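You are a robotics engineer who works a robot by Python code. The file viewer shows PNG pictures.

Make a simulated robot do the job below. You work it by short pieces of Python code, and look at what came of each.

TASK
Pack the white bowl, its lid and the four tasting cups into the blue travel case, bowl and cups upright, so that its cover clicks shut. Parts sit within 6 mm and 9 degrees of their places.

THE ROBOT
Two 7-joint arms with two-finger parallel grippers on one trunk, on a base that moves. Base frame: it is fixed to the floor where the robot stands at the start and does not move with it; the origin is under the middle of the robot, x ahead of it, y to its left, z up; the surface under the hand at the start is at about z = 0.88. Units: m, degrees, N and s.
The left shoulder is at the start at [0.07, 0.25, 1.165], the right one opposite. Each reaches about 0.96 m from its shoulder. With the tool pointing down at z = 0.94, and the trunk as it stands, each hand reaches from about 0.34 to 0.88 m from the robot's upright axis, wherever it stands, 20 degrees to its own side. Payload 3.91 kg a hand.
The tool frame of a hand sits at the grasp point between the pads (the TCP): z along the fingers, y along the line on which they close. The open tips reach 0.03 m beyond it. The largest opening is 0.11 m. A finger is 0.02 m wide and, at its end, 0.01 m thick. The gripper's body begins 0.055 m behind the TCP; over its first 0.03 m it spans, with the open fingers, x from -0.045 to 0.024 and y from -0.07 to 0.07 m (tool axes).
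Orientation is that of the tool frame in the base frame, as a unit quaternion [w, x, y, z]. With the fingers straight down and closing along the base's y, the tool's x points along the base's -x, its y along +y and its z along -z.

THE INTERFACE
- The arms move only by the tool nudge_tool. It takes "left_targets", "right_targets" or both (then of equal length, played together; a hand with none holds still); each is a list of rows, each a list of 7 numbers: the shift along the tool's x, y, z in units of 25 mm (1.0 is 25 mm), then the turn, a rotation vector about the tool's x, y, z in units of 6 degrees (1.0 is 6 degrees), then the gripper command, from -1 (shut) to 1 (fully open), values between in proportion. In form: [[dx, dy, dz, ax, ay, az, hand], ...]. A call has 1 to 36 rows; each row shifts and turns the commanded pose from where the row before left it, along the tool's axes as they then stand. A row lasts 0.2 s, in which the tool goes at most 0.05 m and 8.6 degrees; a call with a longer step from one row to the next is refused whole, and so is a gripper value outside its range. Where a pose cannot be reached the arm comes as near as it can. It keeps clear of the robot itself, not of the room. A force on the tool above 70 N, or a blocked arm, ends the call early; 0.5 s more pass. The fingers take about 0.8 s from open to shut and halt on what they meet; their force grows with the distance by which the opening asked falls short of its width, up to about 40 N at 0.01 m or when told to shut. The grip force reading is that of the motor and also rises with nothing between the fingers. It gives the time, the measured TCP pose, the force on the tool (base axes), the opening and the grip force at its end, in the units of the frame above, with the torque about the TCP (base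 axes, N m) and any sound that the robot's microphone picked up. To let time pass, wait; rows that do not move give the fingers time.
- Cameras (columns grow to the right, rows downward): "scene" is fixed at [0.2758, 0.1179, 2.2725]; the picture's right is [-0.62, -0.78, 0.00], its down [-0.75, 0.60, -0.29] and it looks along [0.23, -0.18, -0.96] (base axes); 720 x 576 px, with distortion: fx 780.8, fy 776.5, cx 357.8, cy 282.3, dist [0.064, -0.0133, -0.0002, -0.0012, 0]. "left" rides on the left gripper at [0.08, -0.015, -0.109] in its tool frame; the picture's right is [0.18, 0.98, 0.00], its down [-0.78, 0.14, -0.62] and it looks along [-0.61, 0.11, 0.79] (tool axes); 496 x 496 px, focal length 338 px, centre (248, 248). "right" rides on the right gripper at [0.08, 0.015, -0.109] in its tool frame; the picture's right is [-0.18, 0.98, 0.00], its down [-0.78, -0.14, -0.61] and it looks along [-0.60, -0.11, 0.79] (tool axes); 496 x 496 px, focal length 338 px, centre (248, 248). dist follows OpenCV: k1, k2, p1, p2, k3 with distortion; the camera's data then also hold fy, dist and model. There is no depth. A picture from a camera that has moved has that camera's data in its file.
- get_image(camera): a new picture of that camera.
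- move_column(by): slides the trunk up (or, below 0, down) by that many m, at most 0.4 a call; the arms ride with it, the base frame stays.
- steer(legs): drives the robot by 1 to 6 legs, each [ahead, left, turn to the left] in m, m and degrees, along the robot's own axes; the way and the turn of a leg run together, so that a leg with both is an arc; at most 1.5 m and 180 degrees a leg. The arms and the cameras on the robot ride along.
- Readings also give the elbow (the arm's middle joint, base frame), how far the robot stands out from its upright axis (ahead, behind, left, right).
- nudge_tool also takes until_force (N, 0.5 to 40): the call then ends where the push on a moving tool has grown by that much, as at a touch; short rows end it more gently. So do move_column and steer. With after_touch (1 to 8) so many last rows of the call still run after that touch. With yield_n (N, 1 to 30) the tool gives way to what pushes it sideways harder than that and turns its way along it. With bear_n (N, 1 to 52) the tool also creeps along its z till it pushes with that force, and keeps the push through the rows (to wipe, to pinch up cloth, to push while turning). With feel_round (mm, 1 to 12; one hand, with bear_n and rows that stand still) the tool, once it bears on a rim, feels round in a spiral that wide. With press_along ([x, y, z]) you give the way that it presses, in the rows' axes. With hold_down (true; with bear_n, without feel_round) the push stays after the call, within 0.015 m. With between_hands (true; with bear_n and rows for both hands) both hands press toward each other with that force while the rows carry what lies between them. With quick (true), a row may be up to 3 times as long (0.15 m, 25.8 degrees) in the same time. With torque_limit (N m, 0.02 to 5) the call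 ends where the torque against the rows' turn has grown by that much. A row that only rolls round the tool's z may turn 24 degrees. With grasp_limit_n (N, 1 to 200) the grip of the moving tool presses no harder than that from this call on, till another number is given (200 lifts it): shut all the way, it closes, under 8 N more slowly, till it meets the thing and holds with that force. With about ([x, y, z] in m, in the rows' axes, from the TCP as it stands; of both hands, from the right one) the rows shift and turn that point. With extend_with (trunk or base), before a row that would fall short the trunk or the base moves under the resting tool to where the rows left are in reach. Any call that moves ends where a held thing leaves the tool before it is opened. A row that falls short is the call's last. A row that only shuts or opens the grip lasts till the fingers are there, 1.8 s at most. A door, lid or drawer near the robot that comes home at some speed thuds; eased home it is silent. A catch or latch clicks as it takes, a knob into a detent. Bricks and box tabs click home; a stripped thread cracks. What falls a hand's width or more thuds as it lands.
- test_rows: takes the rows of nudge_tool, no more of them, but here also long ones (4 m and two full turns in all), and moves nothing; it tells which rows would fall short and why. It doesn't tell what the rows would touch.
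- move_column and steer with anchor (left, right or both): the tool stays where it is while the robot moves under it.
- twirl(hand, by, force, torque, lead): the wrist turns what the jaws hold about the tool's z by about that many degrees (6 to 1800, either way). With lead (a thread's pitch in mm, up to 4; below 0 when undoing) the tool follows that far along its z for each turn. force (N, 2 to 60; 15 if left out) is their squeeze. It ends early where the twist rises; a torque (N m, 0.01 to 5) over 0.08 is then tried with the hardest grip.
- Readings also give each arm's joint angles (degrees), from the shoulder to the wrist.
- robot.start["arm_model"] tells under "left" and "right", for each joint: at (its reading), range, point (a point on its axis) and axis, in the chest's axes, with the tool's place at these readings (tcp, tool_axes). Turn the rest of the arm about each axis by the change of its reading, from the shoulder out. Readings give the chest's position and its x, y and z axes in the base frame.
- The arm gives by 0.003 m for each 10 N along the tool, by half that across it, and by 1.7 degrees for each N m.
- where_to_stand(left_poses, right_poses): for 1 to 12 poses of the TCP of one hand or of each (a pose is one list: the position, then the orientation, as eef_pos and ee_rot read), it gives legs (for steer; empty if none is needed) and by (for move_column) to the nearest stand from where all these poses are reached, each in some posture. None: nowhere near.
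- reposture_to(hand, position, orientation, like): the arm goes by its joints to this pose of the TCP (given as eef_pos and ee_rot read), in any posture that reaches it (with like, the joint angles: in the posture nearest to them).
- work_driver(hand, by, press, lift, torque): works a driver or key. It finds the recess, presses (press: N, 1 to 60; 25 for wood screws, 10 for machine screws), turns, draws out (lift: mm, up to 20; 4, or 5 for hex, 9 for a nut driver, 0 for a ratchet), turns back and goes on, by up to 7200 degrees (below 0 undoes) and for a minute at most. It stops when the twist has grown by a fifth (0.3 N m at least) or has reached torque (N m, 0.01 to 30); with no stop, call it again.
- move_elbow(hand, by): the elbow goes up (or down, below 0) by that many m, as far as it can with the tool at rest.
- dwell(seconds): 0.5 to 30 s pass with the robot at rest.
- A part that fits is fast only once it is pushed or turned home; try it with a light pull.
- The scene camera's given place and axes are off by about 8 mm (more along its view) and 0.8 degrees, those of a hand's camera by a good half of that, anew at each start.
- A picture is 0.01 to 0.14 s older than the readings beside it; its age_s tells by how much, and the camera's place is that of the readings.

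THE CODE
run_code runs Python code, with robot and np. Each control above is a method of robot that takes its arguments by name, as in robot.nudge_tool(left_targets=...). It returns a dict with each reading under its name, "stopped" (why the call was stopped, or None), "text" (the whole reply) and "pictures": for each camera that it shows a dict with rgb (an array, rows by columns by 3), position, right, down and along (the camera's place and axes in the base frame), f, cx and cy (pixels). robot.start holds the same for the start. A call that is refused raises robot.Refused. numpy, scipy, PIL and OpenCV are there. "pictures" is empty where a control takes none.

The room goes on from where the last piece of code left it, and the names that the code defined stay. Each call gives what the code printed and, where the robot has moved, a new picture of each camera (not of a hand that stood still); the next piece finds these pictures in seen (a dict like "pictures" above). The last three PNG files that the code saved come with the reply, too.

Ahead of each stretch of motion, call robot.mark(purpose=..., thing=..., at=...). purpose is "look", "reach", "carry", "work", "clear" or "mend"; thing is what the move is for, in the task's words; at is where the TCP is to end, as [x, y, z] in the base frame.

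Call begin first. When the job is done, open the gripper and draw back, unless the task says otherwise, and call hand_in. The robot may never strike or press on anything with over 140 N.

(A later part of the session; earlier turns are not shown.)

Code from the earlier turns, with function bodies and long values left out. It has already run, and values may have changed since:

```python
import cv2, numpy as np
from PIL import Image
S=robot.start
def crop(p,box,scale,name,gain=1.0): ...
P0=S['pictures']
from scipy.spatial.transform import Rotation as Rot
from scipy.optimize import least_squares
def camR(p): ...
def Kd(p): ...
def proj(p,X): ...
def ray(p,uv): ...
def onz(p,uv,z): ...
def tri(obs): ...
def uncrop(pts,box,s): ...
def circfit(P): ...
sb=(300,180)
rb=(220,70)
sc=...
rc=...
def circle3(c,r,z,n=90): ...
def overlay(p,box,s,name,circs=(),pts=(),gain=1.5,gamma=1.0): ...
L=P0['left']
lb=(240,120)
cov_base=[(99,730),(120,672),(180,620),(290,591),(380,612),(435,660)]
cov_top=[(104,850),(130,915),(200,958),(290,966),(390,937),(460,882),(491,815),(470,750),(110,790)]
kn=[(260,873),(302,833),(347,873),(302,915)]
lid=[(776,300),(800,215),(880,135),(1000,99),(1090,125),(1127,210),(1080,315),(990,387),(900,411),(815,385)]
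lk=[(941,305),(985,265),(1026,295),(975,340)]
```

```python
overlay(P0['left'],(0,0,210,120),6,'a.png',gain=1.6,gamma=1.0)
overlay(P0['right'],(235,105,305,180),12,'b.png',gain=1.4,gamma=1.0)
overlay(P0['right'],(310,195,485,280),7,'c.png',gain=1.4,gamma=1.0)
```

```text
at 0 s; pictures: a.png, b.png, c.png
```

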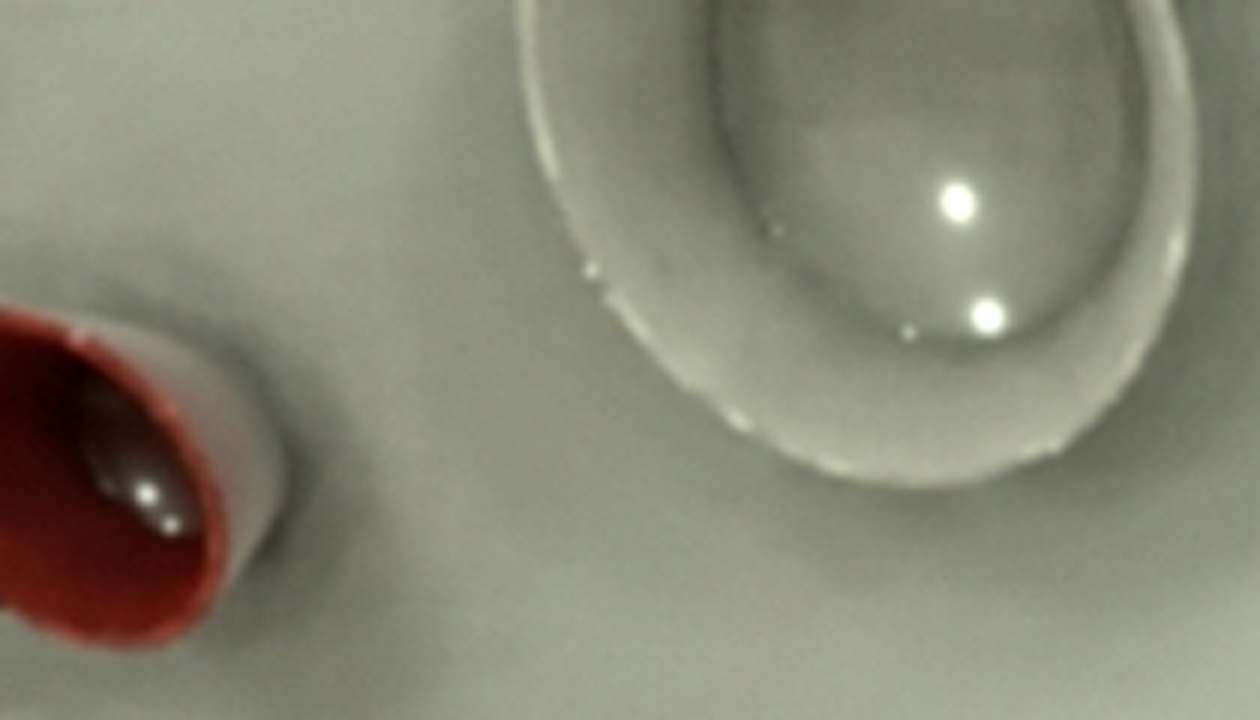

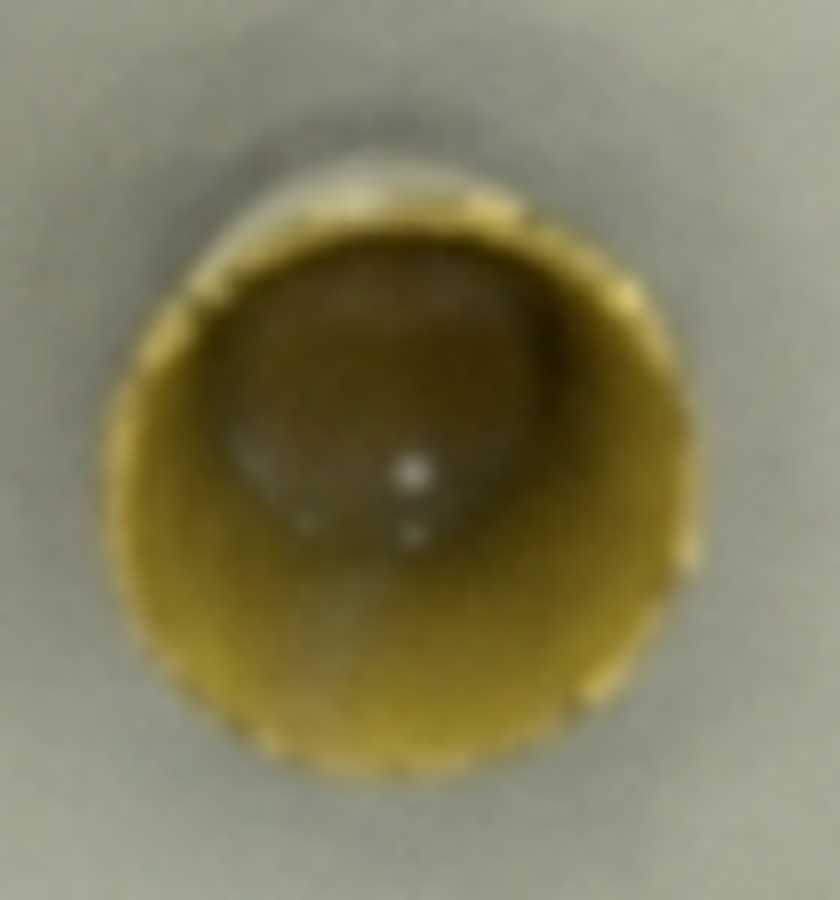

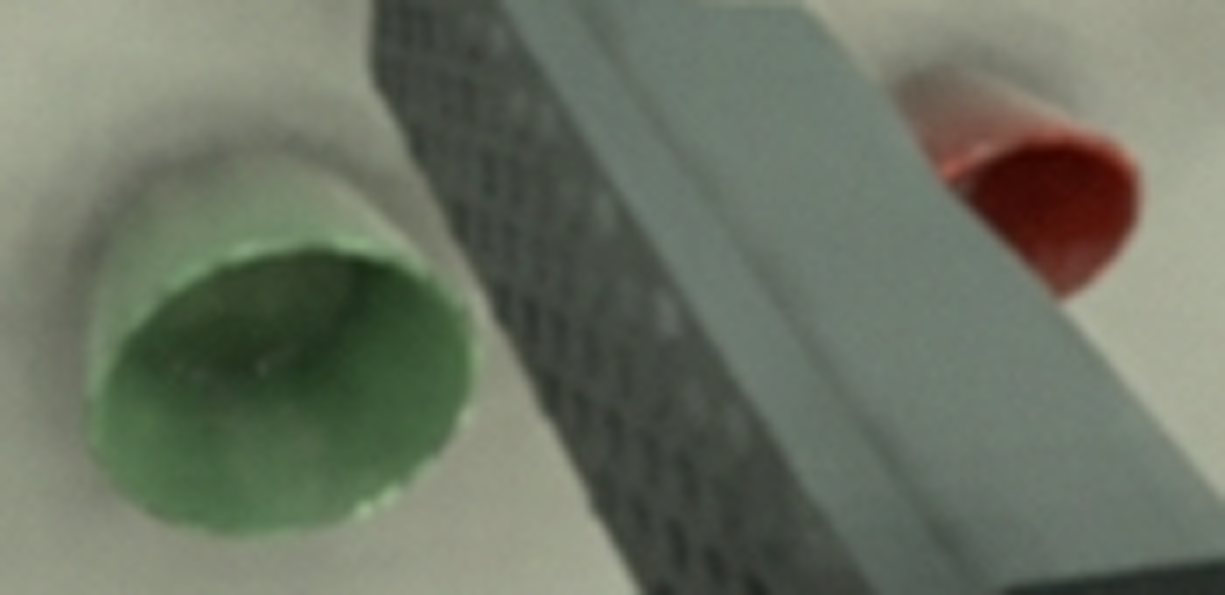

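```python
# bundle adjustment: views -> (camera name, picture); obs -> (view, circle name, pixel points)
VIEWS={'s0':('scene',P0['scene']),'r0':('right',P0['right']),'l0':('left',P0['left'])}
OBS=[]
def add(v,c,pts,box=(0,0),s=1,sig=0.35): OBS.append((v,c,uncrop(pts,box,s),sig))
for k in ['green','yellow','red','brown','bowl']: add('s0',k,sc[k],sb,4)
add('s0','lip',[(168,470),(195,595),(290,738),(400,793),(520,815),(640,790),(770,690),(832,520),(812,370),(700,225),(520,162),(400,178),(260,262)],(405,255),12)
add('s0','casebase',[(127,570),(160,690),(260,820),(380,885),(490,902),(620,872),(720,795)],(405,255),12)
add('r0','lip',[(213,600),(238,490),(300,395),(400,300),(520,238),(680,212),(800,242),(890,325),(922,440),(900,560),(830,680),(700,790),(560,853)],(340,85),8)
add('r0','casebase',[(127,520),(150,400),(230,272),(340,175),(450,122),(560,106),(660,122),(150,635)],(340,85),8)
add('r0','yellow',[(102,480),(135,360),(230,250),(420,190),(560,228),(660,315),(707,480),(670,630),(560,735),(400,783),(250,750),(140,640)],(235,105),12)
add('r0','green',[(88,420),(115,340),(190,265),(300,236),(400,252),(460,298),(478,360),(450,450),(370,516),(250,537),(150,510)],(310,195),7)
add('r0','red',[(945,168),(1000,137),(1060,127),(1115,142),(1142,195),(1122,252),(1070,297)],(310,195),7)
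add('l0','bowl',[(516,30),(535,160),(590,280),(680,385),(790,460),(920,490),(1050,455),(1140,370),(1190,250),(1196,130),(1180,30)],(0,0),6)
add('l0','red',[(5,305),(80,328),(170,395),(218,470),(230,540),(205,615),(130,652),(60,637),(5,608)],(0,0),6)
add('l0','coverbase',[(147,420),(180,325),(270,222),(400,153),(545,133),(680,157),(790,215),(845,295)],(245,225),10)
add('l0','covertop',[(165,680),(210,775),(320,855),(480,887),(640,865),(790,800),(895,690),(933,585),(200,500),(290,440),(760,350),(860,410)],(245,225),10,0.5)
add('l0','coverknob',[(472,712),(500,762),(555,778),(615,760),(648,705),(620,660),(560,645),(495,665)],(245,225),10,0.5)
add('l0','lid',lid,lb,5); add('l0','lidknob',lk,lb,5)
add('l0','lidring',[(787,300),(811,218),(886,146),(1000,115),(1080,134),(1117,210),(1077,310),(987,383),(900,404),(820,378)],lb,5)
add('s0','lidring',[(187,800),(198,755),(240,713),(305,698),(196,850),(218,885)],(100,250),5)
add('s0','coverbase',[(192,320),(240,358),(305,374),(380,355),(440,295)],(100,250),5)
# circles: name -> [group(center), z, r]
CEN={'green':[.62,-.32],'yellow':[.455,-.405],'red':[.61,-.17],'brown':[.42,-.06],'bowl':[.54,-.05],'case':[.5,-.245],'cover':[.836,.16],'lid':[.66,.278]}
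CIR={'green':['green',.935,.038],'yellow':['yellow',.935,.028],'red':['red',.93,.0235],'brown':['brown',.935,.0335],'bowl':['bowl',.935,.044],
'lip':['case',.92,.049],'casebase':['case',.88,.052],'coverbase':['cover',.88,.052],'covertop':['cover',.925,.052],'coverknob':['cover',.94,.013],
'lid':['lid',.883,.04],'lidring':['lid',.885,.037],'lidknob':['lid',.905,.0095]}
ZPRI={'brown':(.935,.01),'lid':('T',.002,.002),'lidring':('T',.004,.002),'casebase':('T',0,.0003),'coverbase':('T',0,.0003)}
OFF={c:np.zeros(6) for c in ['scene','left','right']}
TZ=[0.88]
EXTRA=[]
def corr(cam,p,off=None):
    o=OFF[cam] if off is None else off[cam]
    R=camR(p); q=dict(p)
    q['position']=p['position']+o[:3]@R
    R2=Rot.from_rotvec(o[3:]).as_matrix().T@R
    q['right'],q['down'],q['along']=R2
    return q
def cres(q,uv,c,z,r):
    X=onz(q,uv,z); d=X[:,:2]-c; n=np.linalg.norm(d,axis=1)
    Y=X.copy(); Y[:,:2]=c+d/n[:,None]*r
    T=Y.copy(); T[:,0]+=-d[:,1]/n*1e-4; T[:,1]+=d[:,0]/n*1e-4
    a=proj(q,Y); t=proj(q,T)-a; t/=np.linalg.norm(t,axis=1)[:,None]
    e=uv-a
    return e[:,0]*t[:,1]-e[:,1]*t[:,0]
def BA(verbose=True,show=None):
    cams=list(OFF);cg=list(CEN);ck=list(CIR)
    x0=np.r_[np.concatenate([OFF[c] for c in cams]),np.concatenate([CEN[g] for g in cg]),np.concatenate([CIR[k][1:] for k in ck]),TZ[0]]
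    def un(x):
        off={c:x[6*i:6*i+6] for i,c in enumerate(cams)};j=18
        cen={g:x[j+2*i:j+2*i+2] for i,g in enumerate(cg)};j+=2*len(cg)
        cir={k:x[j+2*i:j+2*i+2] for i,k in enumerate(ck)}
        return off,cen,cir,x[-1]
    def f(x,det=False):
        off,cen,cir,tz=un(x);R=[]
        Q={v:corr(c,p,off) for v,(c,p) in VIEWS.items()}
        for v,k,uv,sig in OBS:
            e=cres(Q[v],uv,cen[CIR[k][0]],*cir[k]); R.append(e/sig)
            if det and (show is None or v in show): print('  ',v,k,len(e),'rms %.2f'%np.sqrt((e**2).mean()),end=';')
        for c in cams:
            s=1 if c=='scene' else .55
            R.append(off[c]/(s*np.array([.005,.005,.008,.009,.009,.009])))
        for k,pr in ZPRI.items():
            R.append([(cir[k][0]-tz-pr[1])/pr[2]] if pr[0]=='T' else [(cir[k][0]-pr[0])/pr[1]])
        R.append([(tz-0.88)/0.005])
        for fn in EXTRA: R.append(np.atleast_1d(fn(off,cen,cir,tz,Q)))
        R.append((x-x0)/1.0)
        return np.concatenate(R)
    r=least_squares(f,x0,x_scale=0.001,loss='soft_l1',f_scale=2.0)
    sd=np.sqrt(np.diag(np.linalg.inv(r.jac.T@r.jac)))
    off,cen,cir,tz=un(r.x);so,sce,sci,stz=un(sd)
    for c in cams: OFF[c]=off[c].copy()
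    for g in cg: CEN[g]=cen[g].copy()
    for k in ck: CIR[k][1:]=list(cir[k])
    TZ[0]=tz
    if verbose:
        f(r.x,True);print()
        for c in cams: print(c,(off[c][:3]*1000).round(1),np.degrees(off[c][3:]).round(2),'sd',(so[c][:3]*1000).round(1),np.degrees(so[c][3:]).round(2))
        print('table %.4f +- %.4f'%(tz,stz))
        for k in ck: g=CIR[k][0];print(f"{k:11s} c {cen[g].round(4)} +-{(sce[g]*1000).round(1)} z {cir[k][0]:.4f} +-{sci[k][0]*1000:.1f} h {1000*(cir[k][0]-tz):.1f} D {2000*cir[k][1]:.1f} +-{2000*sci[k][1]:.1f}")
BA()
```

```text
s0 green 8 rms 0.26;   s0 yellow 7 rms 0.46;   s0 red 4 rms 0.15;   s0 brown 4 rms 0.04;   s0 bowl 4 rms 0.54;   s0 lip 13 rms 0.55;   s0 casebase 7 rms 0.35;   r0 lip 13 rms 0.24;   r0 casebase 8 rms 0.30;   r0 yellow 12 rms 0.17;   r0 green 11 rms 0.46;   r0 red 7 rms 0.17;   l0 bowl 11 rms 0.22;   l0 red 9 rms 0.31;   l0 coverbase 8 rms 0.25;   l0 covertop 12 rms 0.71;   l0 coverknob 8 rms 0.29;   l0 lid 10 rms 0.33;   l0 lidknob 4 rms 0.18;   l0 lidring 10 rms 0.36;   s0 lidring 6 rms 0.62;   s0 coverbase 5 rms 0.31;
scene [-8.5  0.8 -0.9] [ 0.72 -0.45 -0.45] sd [6.  4.4 6.2] [0.2  0.25 0.23]
left [-1.3 -0.7 -4.5] [0.27 0.19 0.77] sd [2.3 2.3 3. ] [0.22 0.21 0.22]
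right [-0.1 -0.2  1.8] [-0.02 -0.12 -0.34] sd [2.4 2.2 3. ] [0.21 0.22 0.23]
table 0.8794 +- 0.0035
green       c [ 0.635  -0.3136] +-[3.1 2.5] z 0.9263 +-3.5 h 47.0 D 77.7 +-0.5
yellow      c [ 0.4654 -0.407 ] +-[2.9 2.6] z 0.9212 +-3.7 h 41.8 D 58.5 +-0.5
red         c [ 0.6271 -0.1693] +-[3.  2.4] z 0.9152 +-3.5 h 35.9 D 48.4 +-0.4
brown       c [ 0.4336 -0.0518] +-[2.9 2.8] z 0.9350 +-10.0 h 55.6 D 66.9 +-0.8
bowl        c [ 0.5582 -0.0446] +-[3.  2.4] z 0.9278 +-4.6 h 48.5 D 90.3 +-0.9
lip         c [ 0.5053 -0.2442] +-[2.8 2.3] z 0.9197 +-3.3 h 40.3 D 100.7 +-0.6
casebase    c [ 0.5053 -0.2442] +-[2.8 2.3] z 0.8794 +-3.5 h 0.0 D 106.6 +-0.9
coverbase   c [0.8354 0.161 ] +-[4.2 3.3] z 0.8794 +-3.5 h 0.0 D 106.7 +-1.0
covertop    c [0.8354 0.161 ] +-[4.2 3.3] z 0.9219 +-3.4 h 42.5 D 107.3 +-0.9
coverknob   c [0.8354 0.161 ] +-[4.2 3.3] z 0.9387 +-3.3 h 59.4 D 24.5 +-0.6
lid         c [0.6612 0.2829] +-[3.7 3.6] z 0.8807 +-3.6 h 1.3 D 81.6 +-0.6
lidring     c [0.6612 0.2829] +-[3.7 3.6] z 0.8819 +-3.6 h 2.5 D 76.4 +-0.6
lidknob     c [0.6612 0.2829] +-[3.7 3.6] z 0.9010 +-3.5 h 21.6 D 19.5 +-0.5
at 0 s; pictures: none, as the robot has not moved
```

```python
from scipy.spatial.transform import Slerp
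ST={'r':robot.start}
def qR(q): return Rot.from_quat([q[1],q[2],q[3],q[0]])
def down(yaw): return Rot.from_euler('z',yaw,degrees=True)*qR([0,0,1,0])
def pose(h): r=ST['r']; return np.array(r[h+'_eef_pos'],float),qR(r[h+'_ee_rot'])
GR={'left':1.0,'right':1.0}
def g_of(w): return float(np.clip(w/0.11*2-1,-1,1))
def polyline(pts,rad):
    pts=[np.array(p,float) for p in pts]; out=[pts[0]]
    for i in range(1,len(pts)-1):
        a,b,c=pts[i-1],pts[i],pts[i+1]
        la,lc=np.linalg.norm(a-b),np.linalg.norm(c-b)
        ra=min(rad,la*(0.5 if i>1 else 0.8)); rc_=min(rad,lc*(0.5 if i<len(pts)-2 else 0.8))
        p0=b+(a-b)/la*ra;p2=b+(c-b)/lc*rc_
        for t in np.linspace(0,1,15): out.append((1-t)**2*p0+2*t*(1-t)*b+t*t*p2)
    out.append(pts[-1]); out=np.array(out)
    s=np.r_[0,np.cumsum(np.linalg.norm(np.diff(out,axis=0),axis=1))]
    return out,s
def ease(n,k=0.3):
    t=(np.arange(n)+.5)/n; v=np.minimum(1,np.minimum(t,1-t)/k); v=np.maximum(v,0.15)
    return np.cumsum(v)/v.sum()
def nrows(h,way,R1=None,step=0.04,rad=0.04):
    p,R=pose(h); out,s=polyline([p]+list(way),rad)
    ang=0 if R1 is None else np.degrees((R.inv()*R1).magnitude())
    return int(max(2,np.ceil(s[-1]/step/0.7),np.ceil(ang/7/0.7)))
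def rows(h,way,R1=None,g=None,n=None,step=0.04,rad=0.04,gwin=(0,1),rwin=(0,1),lin=False):
    p,R=pose(h); out,s=polyline([p]+list(way),rad)
    if R1 is None: R1=R
    if n is None: n=nrows(h,way,R1,step,rad)
    u=np.arange(1,n+1)/n if lin else ease(n)
    g0=GR[h]; g1=g0 if g is None else g
    sl=Slerp([0,1],Rot.concatenate([R,R1])); res=[];pp,Rp=p,R
    for ui in u:
        q=np.array([np.interp(ui*s[-1],s,out[:,j]) for j in range(3)])
        Rq=sl(float(np.clip((ui-rwin[0])/(rwin[1]-rwin[0]),0,1)))
        w=float(np.clip((ui-gwin[0])/(gwin[1]-gwin[0]),0,1))
        res.append([*(Rp.inv().apply(q-pp)/0.025),*(np.degrees((Rp.inv()*Rq).as_rotvec())/6),g0+(g1-g0)*w])
        pp,Rp=q,Rq
    return [[float(x) for x in r] for r in res]
def rep(r,hs=('left','right')):
    ST['r']=r
    print('t',r['clock'],'stopped',r['stopped'],{k:r[k] for k in r if 'sound' in k or 'heard' in k})
    for h in hs:
        R=qR(r[h+'_ee_rot']);e=(R*down(0).inv()).as_euler('zyx',degrees=True)
        print(' ',h,r[h+'_eef_pos'],'yaw,pitch,roll',e.round(2),'F',r[h+'_contact_force'],'M',r[h+'_moment'],'open',r[h+'_opening'],'gf',r[h+'_gripper_force'],'J',r[h+'_joint angles'],'elb',r[h+'_elbow'])
def go(left=None,right=None,**kw):
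    a={}
    if left is not None: a['left_targets']=left
    if right is not None: a['right_targets']=right
    r=robot.nudge_tool(**a,**kw)
    if left is not None: GR['left']=left[-1][6]
    if right is not None: GR['right']=right[-1][6]
    rep(r,[h for h,x in (('left',left),('right',right)) if x is not None]); return r
def hold(g,n=1): return [[0,0,0,0,0,0,g]]*n
print(robot.test_rows(left_targets=rows('left',[[.558,-.045,1.03],[.558,-.045,.94],[.558,-.045,1.02],[.505,-.244,1.02],[.505,-.244,.95]],down(0),n=30))['text'])
rw=rows('left',[[.558,-.045,1.06],[.558,-.045,1.015]],down(0))
robot.mark(purpose='reach',thing='white bowl',at=[.558,-.045,.94])
r=go(left=rw)
print(r['text'])
```

```text
every row is in reach
t 2.4 stopped None {}
  left [0.5565, -0.0445, 1.0174] yaw,pitch,roll [ 0.11 -0.23  0.  ] F [0.3, 0.0, -0.2] M [0.0, -0.01, -0.02] open 0.1098 gf 0.1 J [90.8, 12.2, -84.9, 91.7, 90.6, -95.0, 79.5] elb [0.4671, 0.3172, 1.1754]
clock: 2.4
left_eef_pos: [0.5565, -0.0445, 1.0174]
left_ee_rot: [0.002, -0.001, 1.0, 0.0]
left_contact_force: [0.3, 0.0, -0.2]
left_moment: [0.0, -0.01, -0.02]
left_opening: 0.1098
left_gripper_force: 0.1
left_joint angles: [90.8, 12.2, -84.9, 91.7, 90.6, -95.0, 79.5]
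left_elbow: [0.4671, 0.3172, 1.1754]
right_eef_pos: [0.3946, -0.4167, 1.1957]
right_ee_rot: [-0.001, 0.0, 1.0, 0.0]
right_contact_force: [0.0, -0.8, 0.0]
right_moment: [-0.03, 0.04, 0.02]
right_opening: 0.11
right_gripper_force: 0.1
right_joint angles: [1.9, 113.4, 21.2, 119.6, -58.2, 96.7, -144.4]
right_elbow: [0.0844, -0.6138, 1.3322]
left joints allow a turn about the tool's z of: [250.0, -90.0]
trunk travel left (down, up): [-0.6, 0.34]
robot x, y, heading: [0.002, -0.0003, -0.2]
stands out: [0.601, 0.29, 0.377, 0.702]
chest position: [0.0037, -0.002, 1.168]
chest axes: [[1.0, 0.0, -0.0033], [0.0, 1.0, 0.0016], [0.0033, -0.0016, 1.0]]
at 2 s; pictures: scene, left
```

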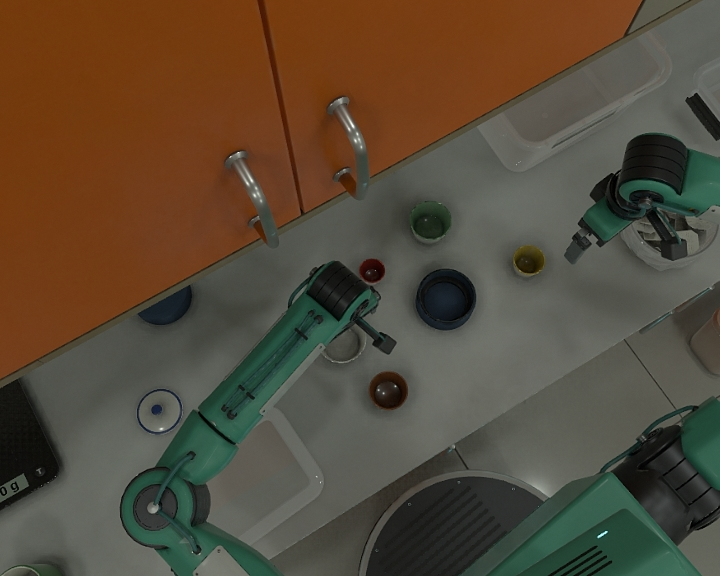

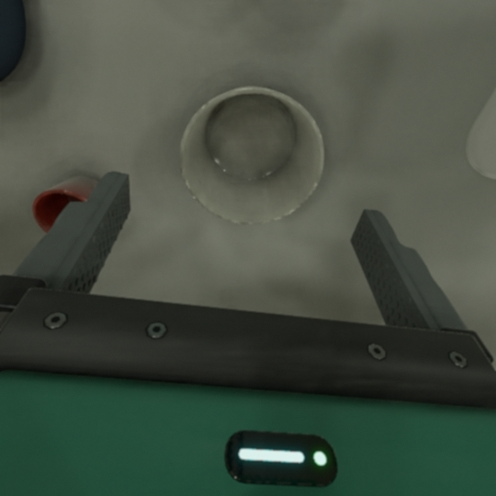

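```python
VIEWS['l1']=('left',seen['left']); VIEWS['s1']=('scene',seen['scene']); T1=pose('left')
q=corr('left',seen['left'])
def C(k,n=60): return circle3(CEN[CIR[k][0]],CIR[k][2],CIR[k][1],n)
overlay(q,(170,70,335,235),6,'a.png',[C('bowl')],gain=2.2)
def tips(T,w):
    p,R=T
    return np.array([p+R.apply([x,y,0.03]) for y in (-w/2,w/2) for x in (0.01,-0.01)])
overlay(q,(20,160,440,300),3,'b.png',[C('red'),tips(T1,.1098)],gain=2.2)
overlay(corr('scene',seen['scene']),(125,275,205,445),6,'c.png',[C('lidring'),C('lidknob',20),C('coverbase'),C('covertop')],gain=1.8)
print(proj(q,tips(T1,.1098)),proj(seen['left'],tips(T1,.1098)))
```

```text
[[137.58690999 176.27339695]
 [138.7093889  213.76708434]
 [368.65624229 210.35530032]
 [353.9673348  242.92747024]] [[133.37845378 169.34642475]
 [134.55287774 208.21746971]
 [371.15538285 207.7879622 ]
 [355.49617597 241.24689313]]
at 2 s; pictures: a.png, b.png, c.png
```

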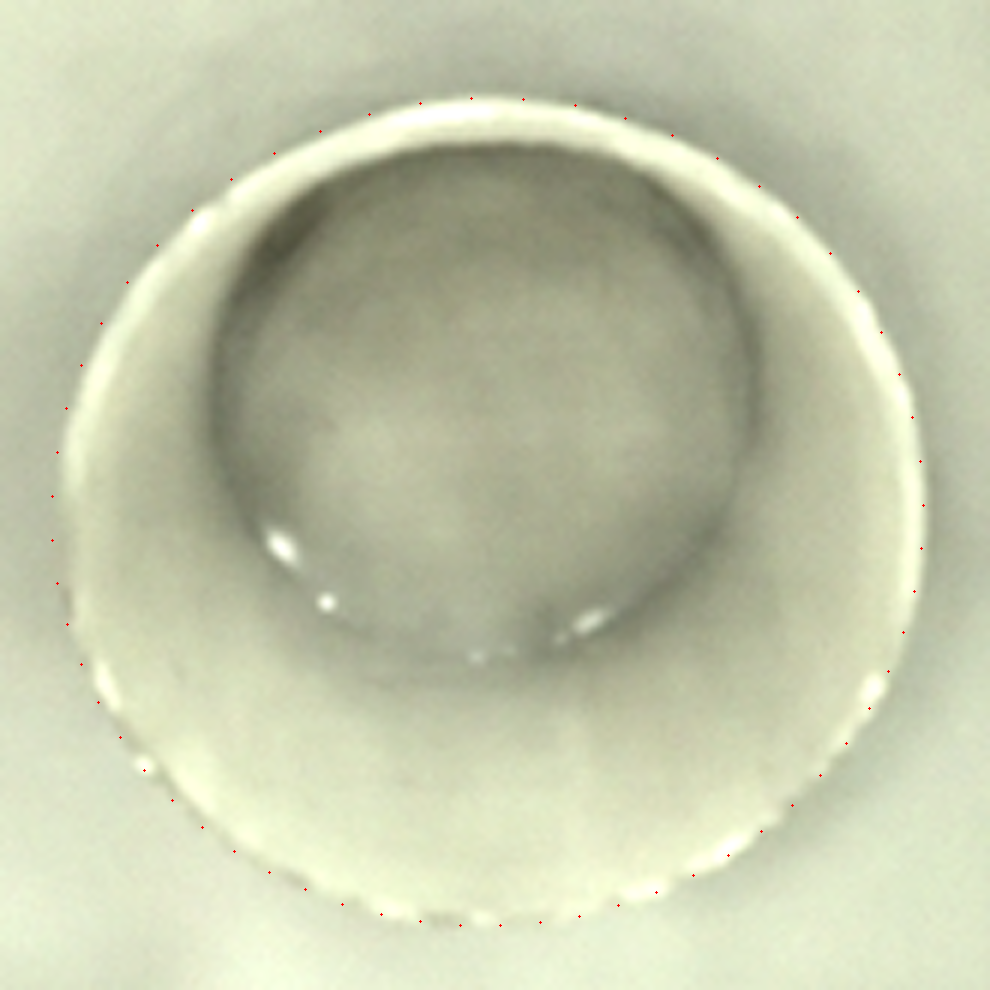

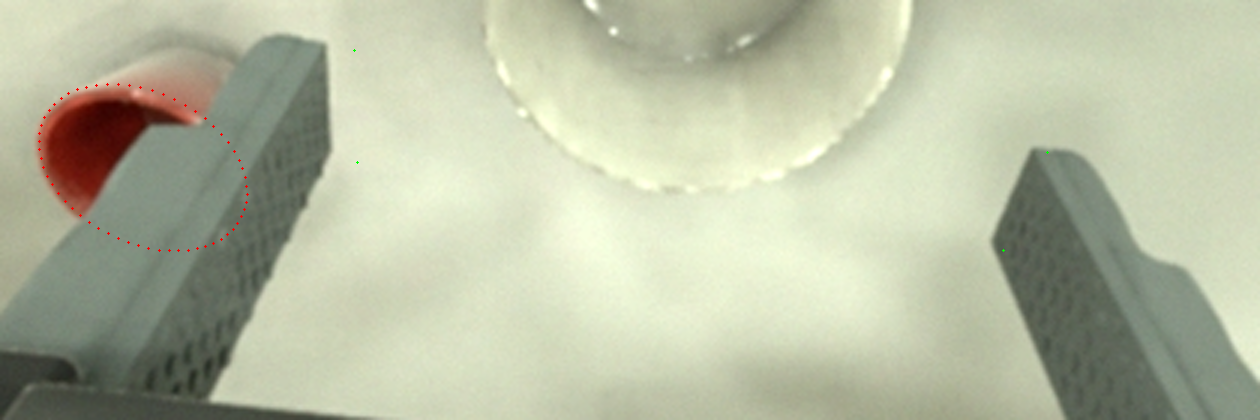

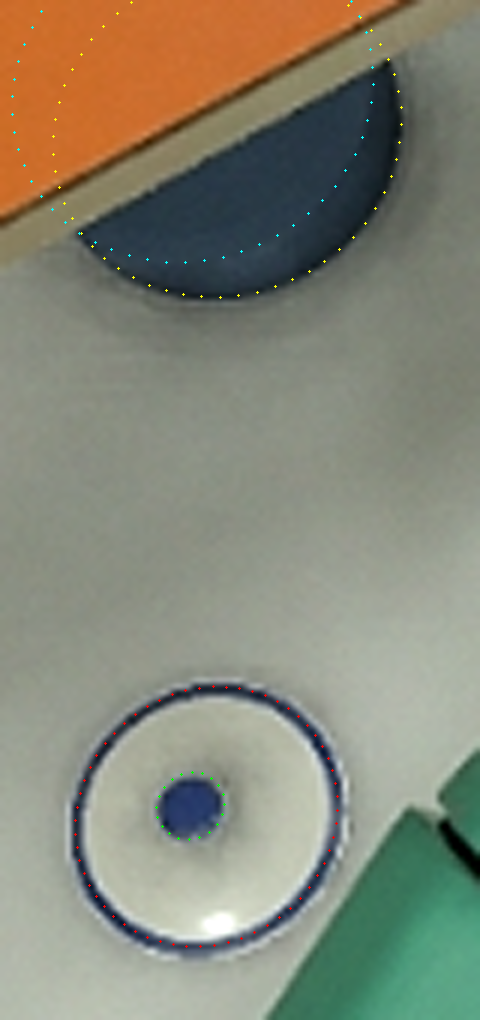

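```python
def tile(items,name):
    ims=[]
    for p,box,s,g in items:
        overlay(p,box,s,'tmp.png',gain=g); ims.append(np.array(Image.open('tmp.png')))
    Image.fromarray(np.hstack(ims)).save(name)
import os
tile([(P0['left'],(95,160,145,230),10,2.0),(P0['left'],(340,195,390,265),10,2.0)],'a.png')
tile([(P0['right'],(95,195,145,265),10,1.6),(P0['right'],(350,155,400,225),10,1.6)],'b.png')
os.remove('tmp.png')
```

```text
at 2 s; pictures: a.png, b.png
```

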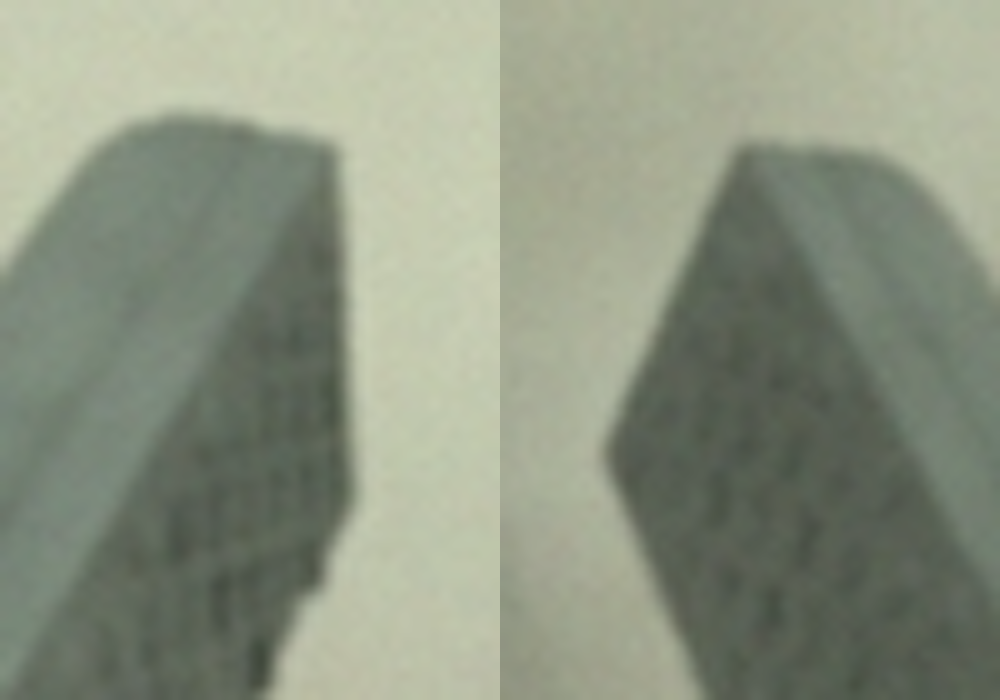

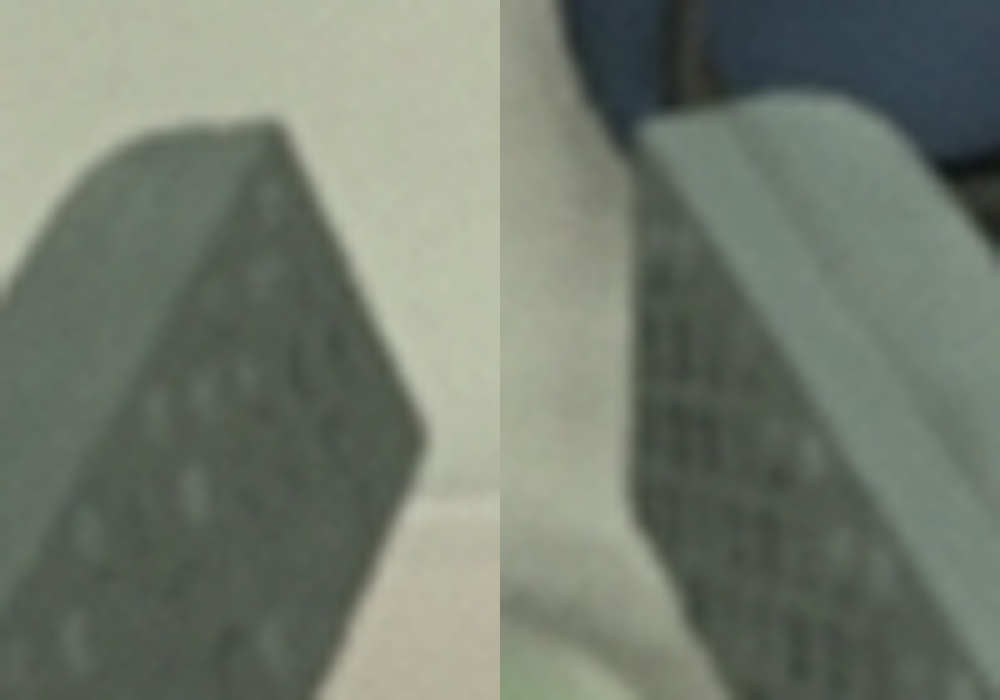

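```python
TIP={'l0':np.r_[uncrop([(337,145),(356,508)],(95,160),10),uncrop([(242,143),(103,457)],(340,195),10)],
     'r0':np.r_[uncrop([(280,115),(431,440)],(95,195),10),uncrop([(135,122),(128,510)],(350,155),10)]}
T0={'l0':(np.array(S['left_eef_pos']),qR(S['left_ee_rot'])),'r0':(np.array(S['right_eef_pos']),qR(S['right_ee_rot']))}
CEN['tipA']=np.array([.01,.03]);CEN['tipB']=np.array([0.,0.])
def tipres(off,cen,cir,tz,Q):
    hx,zt=cen['tipA'];dy,x0=cen['tipB'];R=[]
    for v in TIP:
        p,Rr=T0[v]
        X=np.array([p+Rr.apply([x0+x,y,zt]) for y in (-.055-dy,.055+dy) for x in (hx,-hx)])
        R.append(((proj(Q[v],X)-TIP[v])/0.7).ravel())
    R.append([(hx-.01)/.001,(zt-.03)/.001,dy/.0005,x0/.0003])
    return np.concatenate(R)
EXTRA.append(tipres)
add('l1','bowl',[(61,480),(80,380),(135,280),(230,195),(350,125),(480,95),(620,115),(770,198),(870,305),(918,430),(926,520),(905,640),(850,740),(765,828),(650,897),(490,926),(380,913),(250,858),(150,775),(95,685),(68,590)],(170,70),6)
add('l1','red',[(40,145),(55,105),(90,90),(135,88),(175,103),(48,178),(78,212)],(20,160),3,0.5)
add('s1','lidring',[(76,830),(100,745),(150,703),(215,689),(290,712),(335,790),(318,875),(265,930),(195,948),(120,922),(87,880)],(125,275),6)
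add('s1','lidknob',[(158,808),(190,776),(224,805),(188,839)],(125,275),6,0.5)
BA(); print(CEN['tipA'],CEN['tipB'],tipres(OFF,CEN,None,0,{v:corr(c,p) for v,(c,p) in VIEWS.items()}).round(1))
```

```text
s0 green 8 rms 0.26;   s0 yellow 7 rms 0.48;   s0 red 4 rms 0.14;   s0 brown 4 rms 0.05;   s0 bowl 4 rms 0.49;   s0 lip 13 rms 0.54;   s0 casebase 7 rms 0.33;   r0 lip 13 rms 0.23;   r0 casebase 8 rms 0.32;   r0 yellow 12 rms 0.18;   r0 green 11 rms 0.46;   r0 red 7 rms 0.16;   l0 bowl 11 rms 0.25;   l0 red 9 rms 0.33;   l0 coverbase 8 rms 0.23;   l0 covertop 12 rms 0.70;   l0 coverknob 8 rms 0.30;   l0 lid 10 rms 0.33;   l0 lidknob 4 rms 0.20;   l0 lidring 10 rms 0.36;   s0 lidring 6 rms 0.68;   s0 coverbase 5 rms 0.27;   l1 bowl 21 rms 0.43;   l1 red 7 rms 0.47;   s1 lidring 11 rms 0.25;   s1 lidknob 4 rms 0.24;
scene [-12.6   0.7   2.4] [ 0.64 -0.37 -0.32] sd [6.  4.2 2.6] [0.17 0.24 0.1 ]
left [-0.1 -1.5 -2.3] [0.24 0.24 0.88] sd [0.4 0.7 1.5] [0.12 0.13 0.06]
right [ 3.6 -1.3  1.8] [ 0.02 -0.22 -0.23] sd [0.4 0.7 1.4] [0.12 0.11 0.11]
table 0.8785 +- 0.0019
green       c [ 0.6344 -0.3107] +-[1.2 0.6] z 0.9258 +-1.8 h 47.3 D 77.5 +-0.4
yellow      c [ 0.4649 -0.4035] +-[1.1 0.5] z 0.9203 +-2.2 h 41.8 D 58.5 +-0.3
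red         c [ 0.6269 -0.1664] +-[1.  0.5] z 0.9146 +-1.6 h 36.2 D 48.2 +-0.2
brown       c [ 0.4341 -0.0489] +-[1.4 1.5] z 0.9350 +-10.0 h 56.5 D 66.8 +-0.8
bowl        c [ 0.5587 -0.0425] +-[0.9 0.3] z 0.9258 +-1.5 h 47.4 D 90.0 +-0.2
lip         c [ 0.505  -0.2411] +-[0.9 0.5] z 0.9193 +-1.7 h 40.8 D 100.6 +-0.3
casebase    c [ 0.505  -0.2411] +-[0.9 0.5] z 0.8785 +-1.9 h 0.0 D 106.2 +-0.6
coverbase   c [0.8354 0.1624] +-[1.7 0.9] z 0.8785 +-1.9 h 0.0 D 106.4 +-0.9
covertop    c [0.8354 0.1624] +-[1.7 0.9] z 0.9208 +-1.9 h 42.4 D 107.0 +-0.7
coverknob   c [0.8354 0.1624] +-[1.7 0.9] z 0.9376 +-1.9 h 59.2 D 24.5 +-0.6
lid         c [0.662  0.2847] +-[1.3 1.1] z 0.8792 +-2.0 h 0.8 D 81.6 +-0.5
lidring     c [0.662  0.2847] +-[1.3 1.1] z 0.8805 +-2.0 h 2.0 D 76.4 +-0.4
lidknob     c [0.662  0.2847] +-[1.3 1.1] z 0.8994 +-2.0 h 20.9 D 19.3 +-0.4
[0.00961542 0.02969289] [ 1.87978173e-04 -3.12648547e-06] [ 0.3  0.   0.1  0.5 -0.2 -0.5 -0.2 -0.  -0.4 -0.2  0.  -0.   0.6  0.6
 -0.1 -0.5 -0.4 -0.3  0.4 -0. ]
at 2 s; pictures: none, as the robot has not moved
```

```python
def zscan(v,uv,g,zs):
    q=corr(*VIEWS[v])
    def f(x): return cres(q,uv,CEN[g],x[0],x[1])
    r=least_squares(f,[zs,0.04],x_scale=.001)
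    return 'h %.1f D %.1f rms %.2f'%((r.x[0]-TZ[0])*1000,r.x[1]*2000,np.sqrt((r.fun**2).mean()))
print('ring in top',zscan('r0',uncrop([(660,252),(722,320),(738,400),(722,490),(660,590),(560,665),(450,703)],(340,85),8),'case',.89))
print('ring in bottom',zscan('r0',uncrop([(700,305),(722,400),(708,480),(650,572),(555,648),(450,688)],(340,85),8),'case',.89))
print('ring out',zscan('r0',uncrop([(800,290),(815,370),(800,480),(750,580),(670,665),(580,725),(500,762)],(340,85),8),'case',.89))
print('s ring in',zscan('s0',uncrop([(232,530),(270,415),(360,342),(480,315),(600,350),(690,430),(732,540),(712,650),(650,740),(260,650)],(405,255),12),'case',.89))
print('s ring out',zscan('s0',uncrop([(215,420),(300,312),(480,255),(620,290),(735,385),(785,500)],(405,255),12),'case',.89))
print('bowl floor',zscan('l1',uncrop([(210,380),(230,290),(310,195),(660,188),(735,280),(760,390),(735,500),(670,590),(560,655),(440,678),(330,630),(245,520)],(170,70),6),'bowl',.89))
q=corr(*VIEWS['r0'])
cc=CEN['case']
overlay(q,(340,85,470,205),8,'a.png',[C('lip'),C('casebase'),circle3(cc,.0531,TZ[0]+.030,60),circle3(cc,.0531,TZ[0]+.035,60)],gain=1.6,gamma=0.6)
q=corr(*VIEWS['l1'])
overlay(q,(0,0,100,100),8,'b.png',[C('lip'),C('casebase'),circle3(cc,.0531,TZ[0]+.030,60),circle3(cc,.0531,TZ[0]+.035,60)],gain=1.8,gamma=0.6)
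```

```text
ring in top h 7.0 D 77.8 rms 0.13
ring in bottom h 3.0 D 76.3 rms 0.15
ring out h 10.5 D 97.8 rms 0.25
s ring in h 7.5 D 76.7 rms 0.28
s ring out h 17.9 D 90.1 rms 0.31
bowl floor h 5.4 D 66.1 rms 0.79
at 2 s; pictures: a.png, b.png
```

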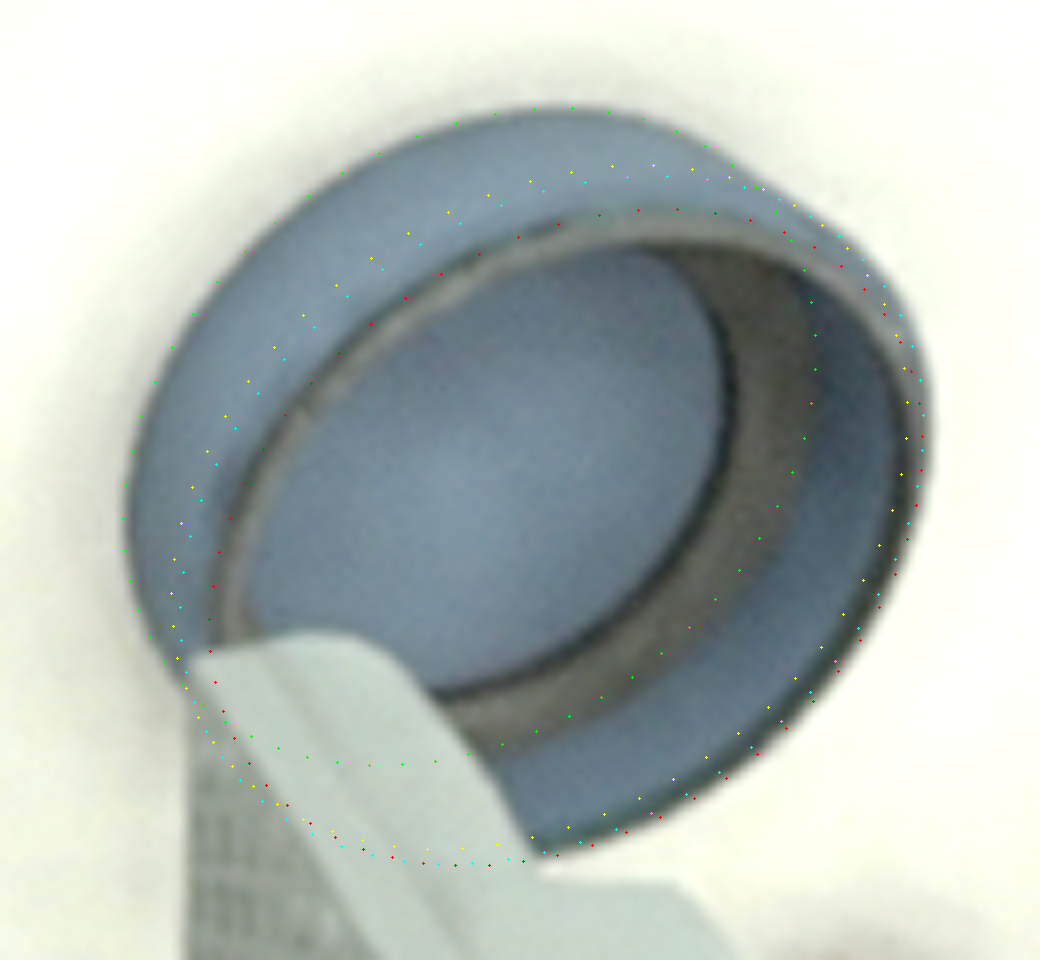

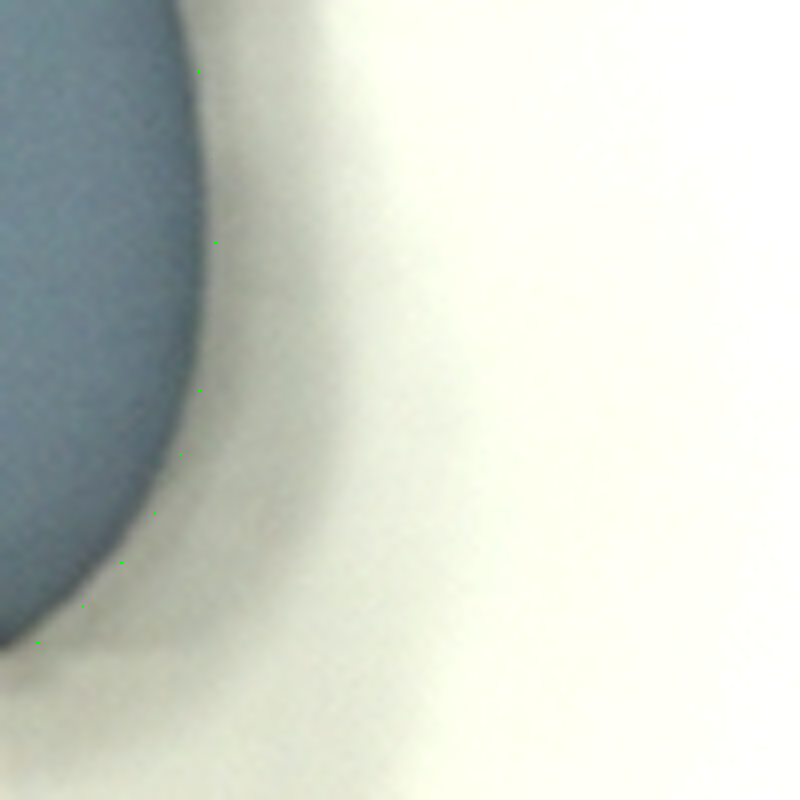

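```python
g=robot.get_image(camera='left'); print([k for k in g]); 
if 'left_eef_pos' in g: rep(g,['left'])
b=CEN['bowl']
robot.mark(purpose='reach',thing='white bowl',at=[b[0],b[1],.9485])
r=go(left=rows('left',[[b[0],b[1],.985],[b[0],b[1],.9485]],down(0),n=6))
```

```text
['stopped', 'text', 'taken', 'pictures']
t 4.1 stopped None {}
  left [0.5587, -0.0436, 0.9468] yaw,pitch,roll [ 0.11 -0.11  0.  ] F [0.0, -0.1, -0.4] M [0.02, 0.04, -0.02] open 0.1098 gf 0.0 J [86.0, 12.6, -89.0, 91.6, 85.8, -90.1, 78.9] elb [0.4654, 0.3186, 1.139]
at 4 s; pictures: scene, left
```

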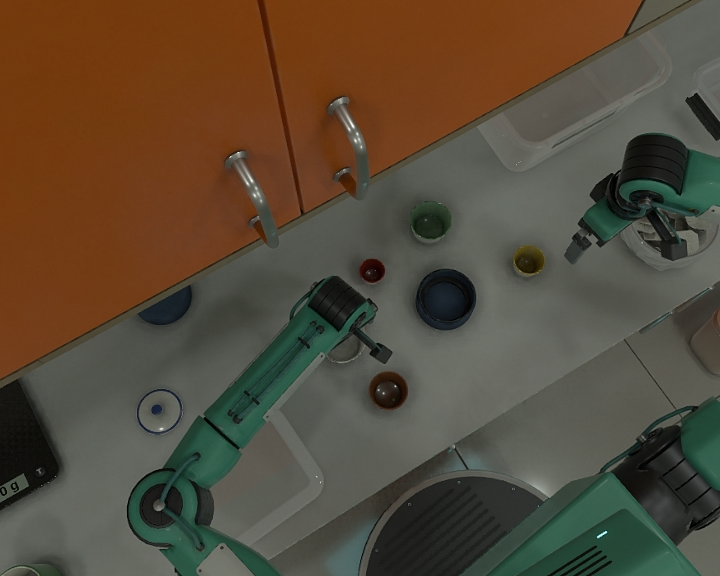

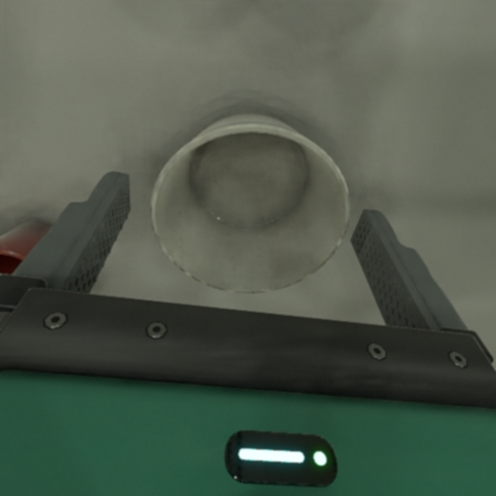

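```python
VIEWS['l2']=('left',seen['left']); T2=pose('left')
q=corr('left',seen['left'])
overlay(q,(140,100,360,305),5,'a.png',[C('bowl'),circle3(CEN['bowl'],.036,TZ[0],60)],gain=1.9)
print(seen['left']['position'],T2[0]+T2[1].apply([.08,-.015,-.109]))
print(T2[1].inv().apply(VIEWS['l2'][1]['position']-T2[0]),T1[1].inv().apply(VIEWS['l1'][1]['position']-T1[0]),T0['l0'][1].inv().apply(VIEWS['l0'][1]['position']-T0['l0'][0]))
```

```text
[ 0.4785 -0.0592  1.0545] [ 0.47851232 -0.05876019  1.05563981]
[ 0.08001548 -0.01543978 -0.10786022] [ 0.08140458 -0.0169368  -0.10752641] [ 0.08091827 -0.01508173 -0.10906876]
at 4 s; pictures: a.png
```

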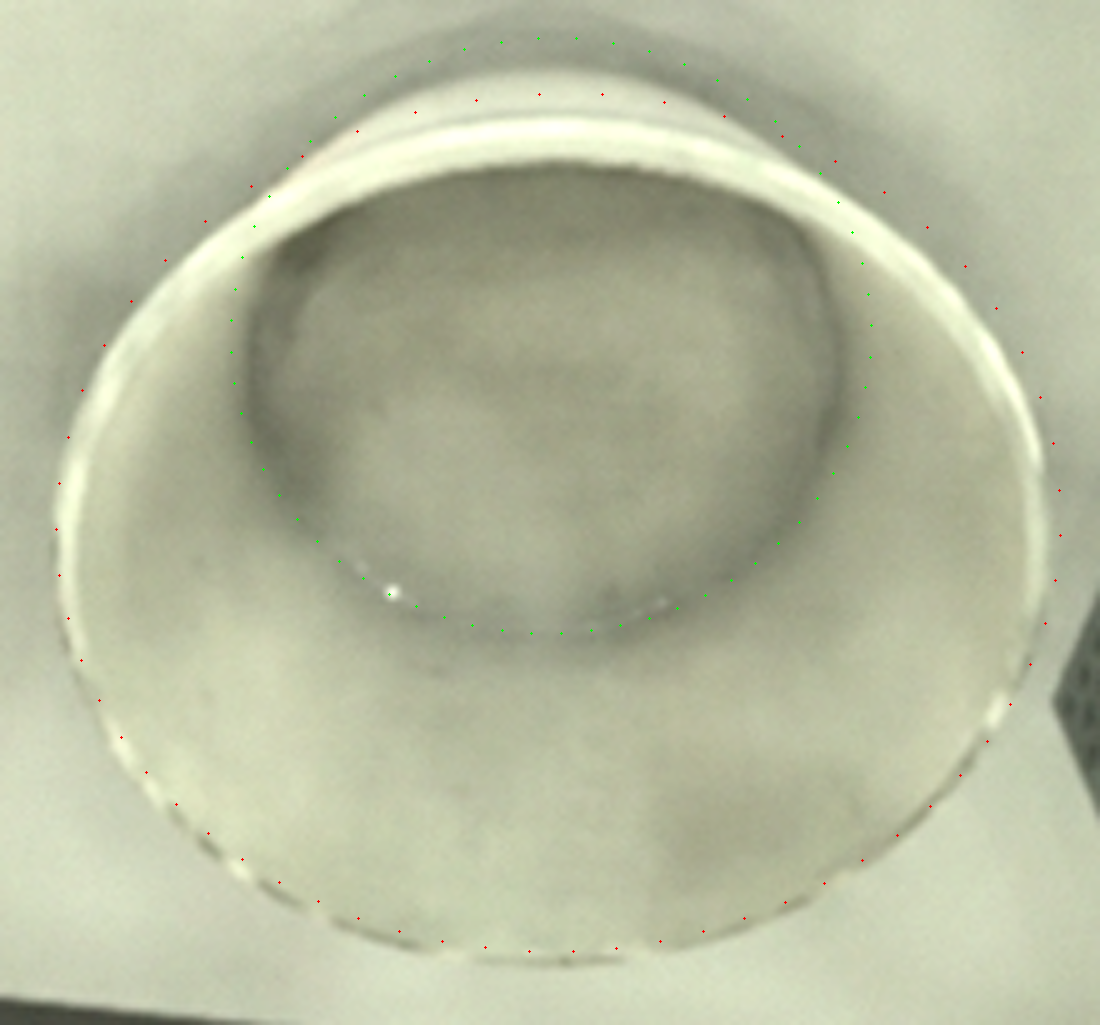

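```python
for i in range(2):
    g=robot.get_image(camera='left'); p=g['pictures']['left']; print(g['text'],p['position'],p['along'],p['right'],p['age_s'], np.abs(p['rgb'].astype(float)-seen['left']['rgb']).mean())
print(seen['left']['position'],seen['left']['along'],seen['left']['right'])
add('l2','bowl',[(54,540),(68,440),(110,345),(200,245),(300,178),(420,132),(550,115),(690,132),(820,182),(930,262),(1010,365),(1045,470),(1047,580),(1015,700),(950,790),(850,877),(720,938),(570,964),(420,950),(290,900),(170,815),(100,715),(65,630)],(140,100),5)
print(zscan('l2',OBS[-1][2],'bowl',.92))
q=corr('left',seen['left'])
for z in [.922,.924,.926,.928]: print(z,circfit(onz(q,OBS[-1][2],z)))
q=corr(*VIEWS['l1'])
uv=[o[2] for o in OBS if o[0]=='l1' and o[1]=='bowl'][0]
for z in [.922,.924,.926,.928]: print(z,circfit(onz(q,uv,z)))
```

```text
taken [ 0.4785 -0.0592  1.0545] [ 0.6084  0.1091 -0.7861] [-0.1789  0.9839 -0.0018] 0.027 8.546751701786334
taken [ 0.4785 -0.0592  1.0545] [ 0.6084  0.1091 -0.7861] [-0.1789  0.9839 -0.0018] 0.027 12.846843294745057
[ 0.4785 -0.0592  1.0545] [ 0.6084  0.1091 -0.7861] [-0.1789  0.9839 -0.0018]
h 50.0 D 88.3 rms 0.91
0.922 (array([ 0.56306495, -0.04211879]), np.float64(0.04637467815506412), np.float64(0.00014817358978367934))
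0.924 (array([ 0.56175881, -0.04238259]), np.float64(0.04567931274935112), np.float64(0.00014595179995191904))
0.926 (array([ 0.56045267, -0.04264639]), np.float64(0.04498394734363089), np.float64(0.00014373001012014854))
0.928 (array([ 0.55914653, -0.0429102 ]), np.float64(0.04428858193792083), np.float64(0.00014150822028838623))
0.922 (array([ 0.56039586, -0.04207111]), np.float64(0.04584550131985645), np.float64(0.00024438353664411053))
0.924 (array([ 0.55952859, -0.0422681 ]), np.float64(0.04539489770747634), np.float64(0.0002419815538704939))
0.926 (array([ 0.55866132, -0.04246509]), np.float64(0.04494429409509449), np.float64(0.00023957957109686654))
0.928 (array([ 0.55779406, -0.04266208]), np.float64(0.04449369048271207), np.float64(0.0002371775883232572))
at 4 s; pictures: none, as the robot has not moved
```

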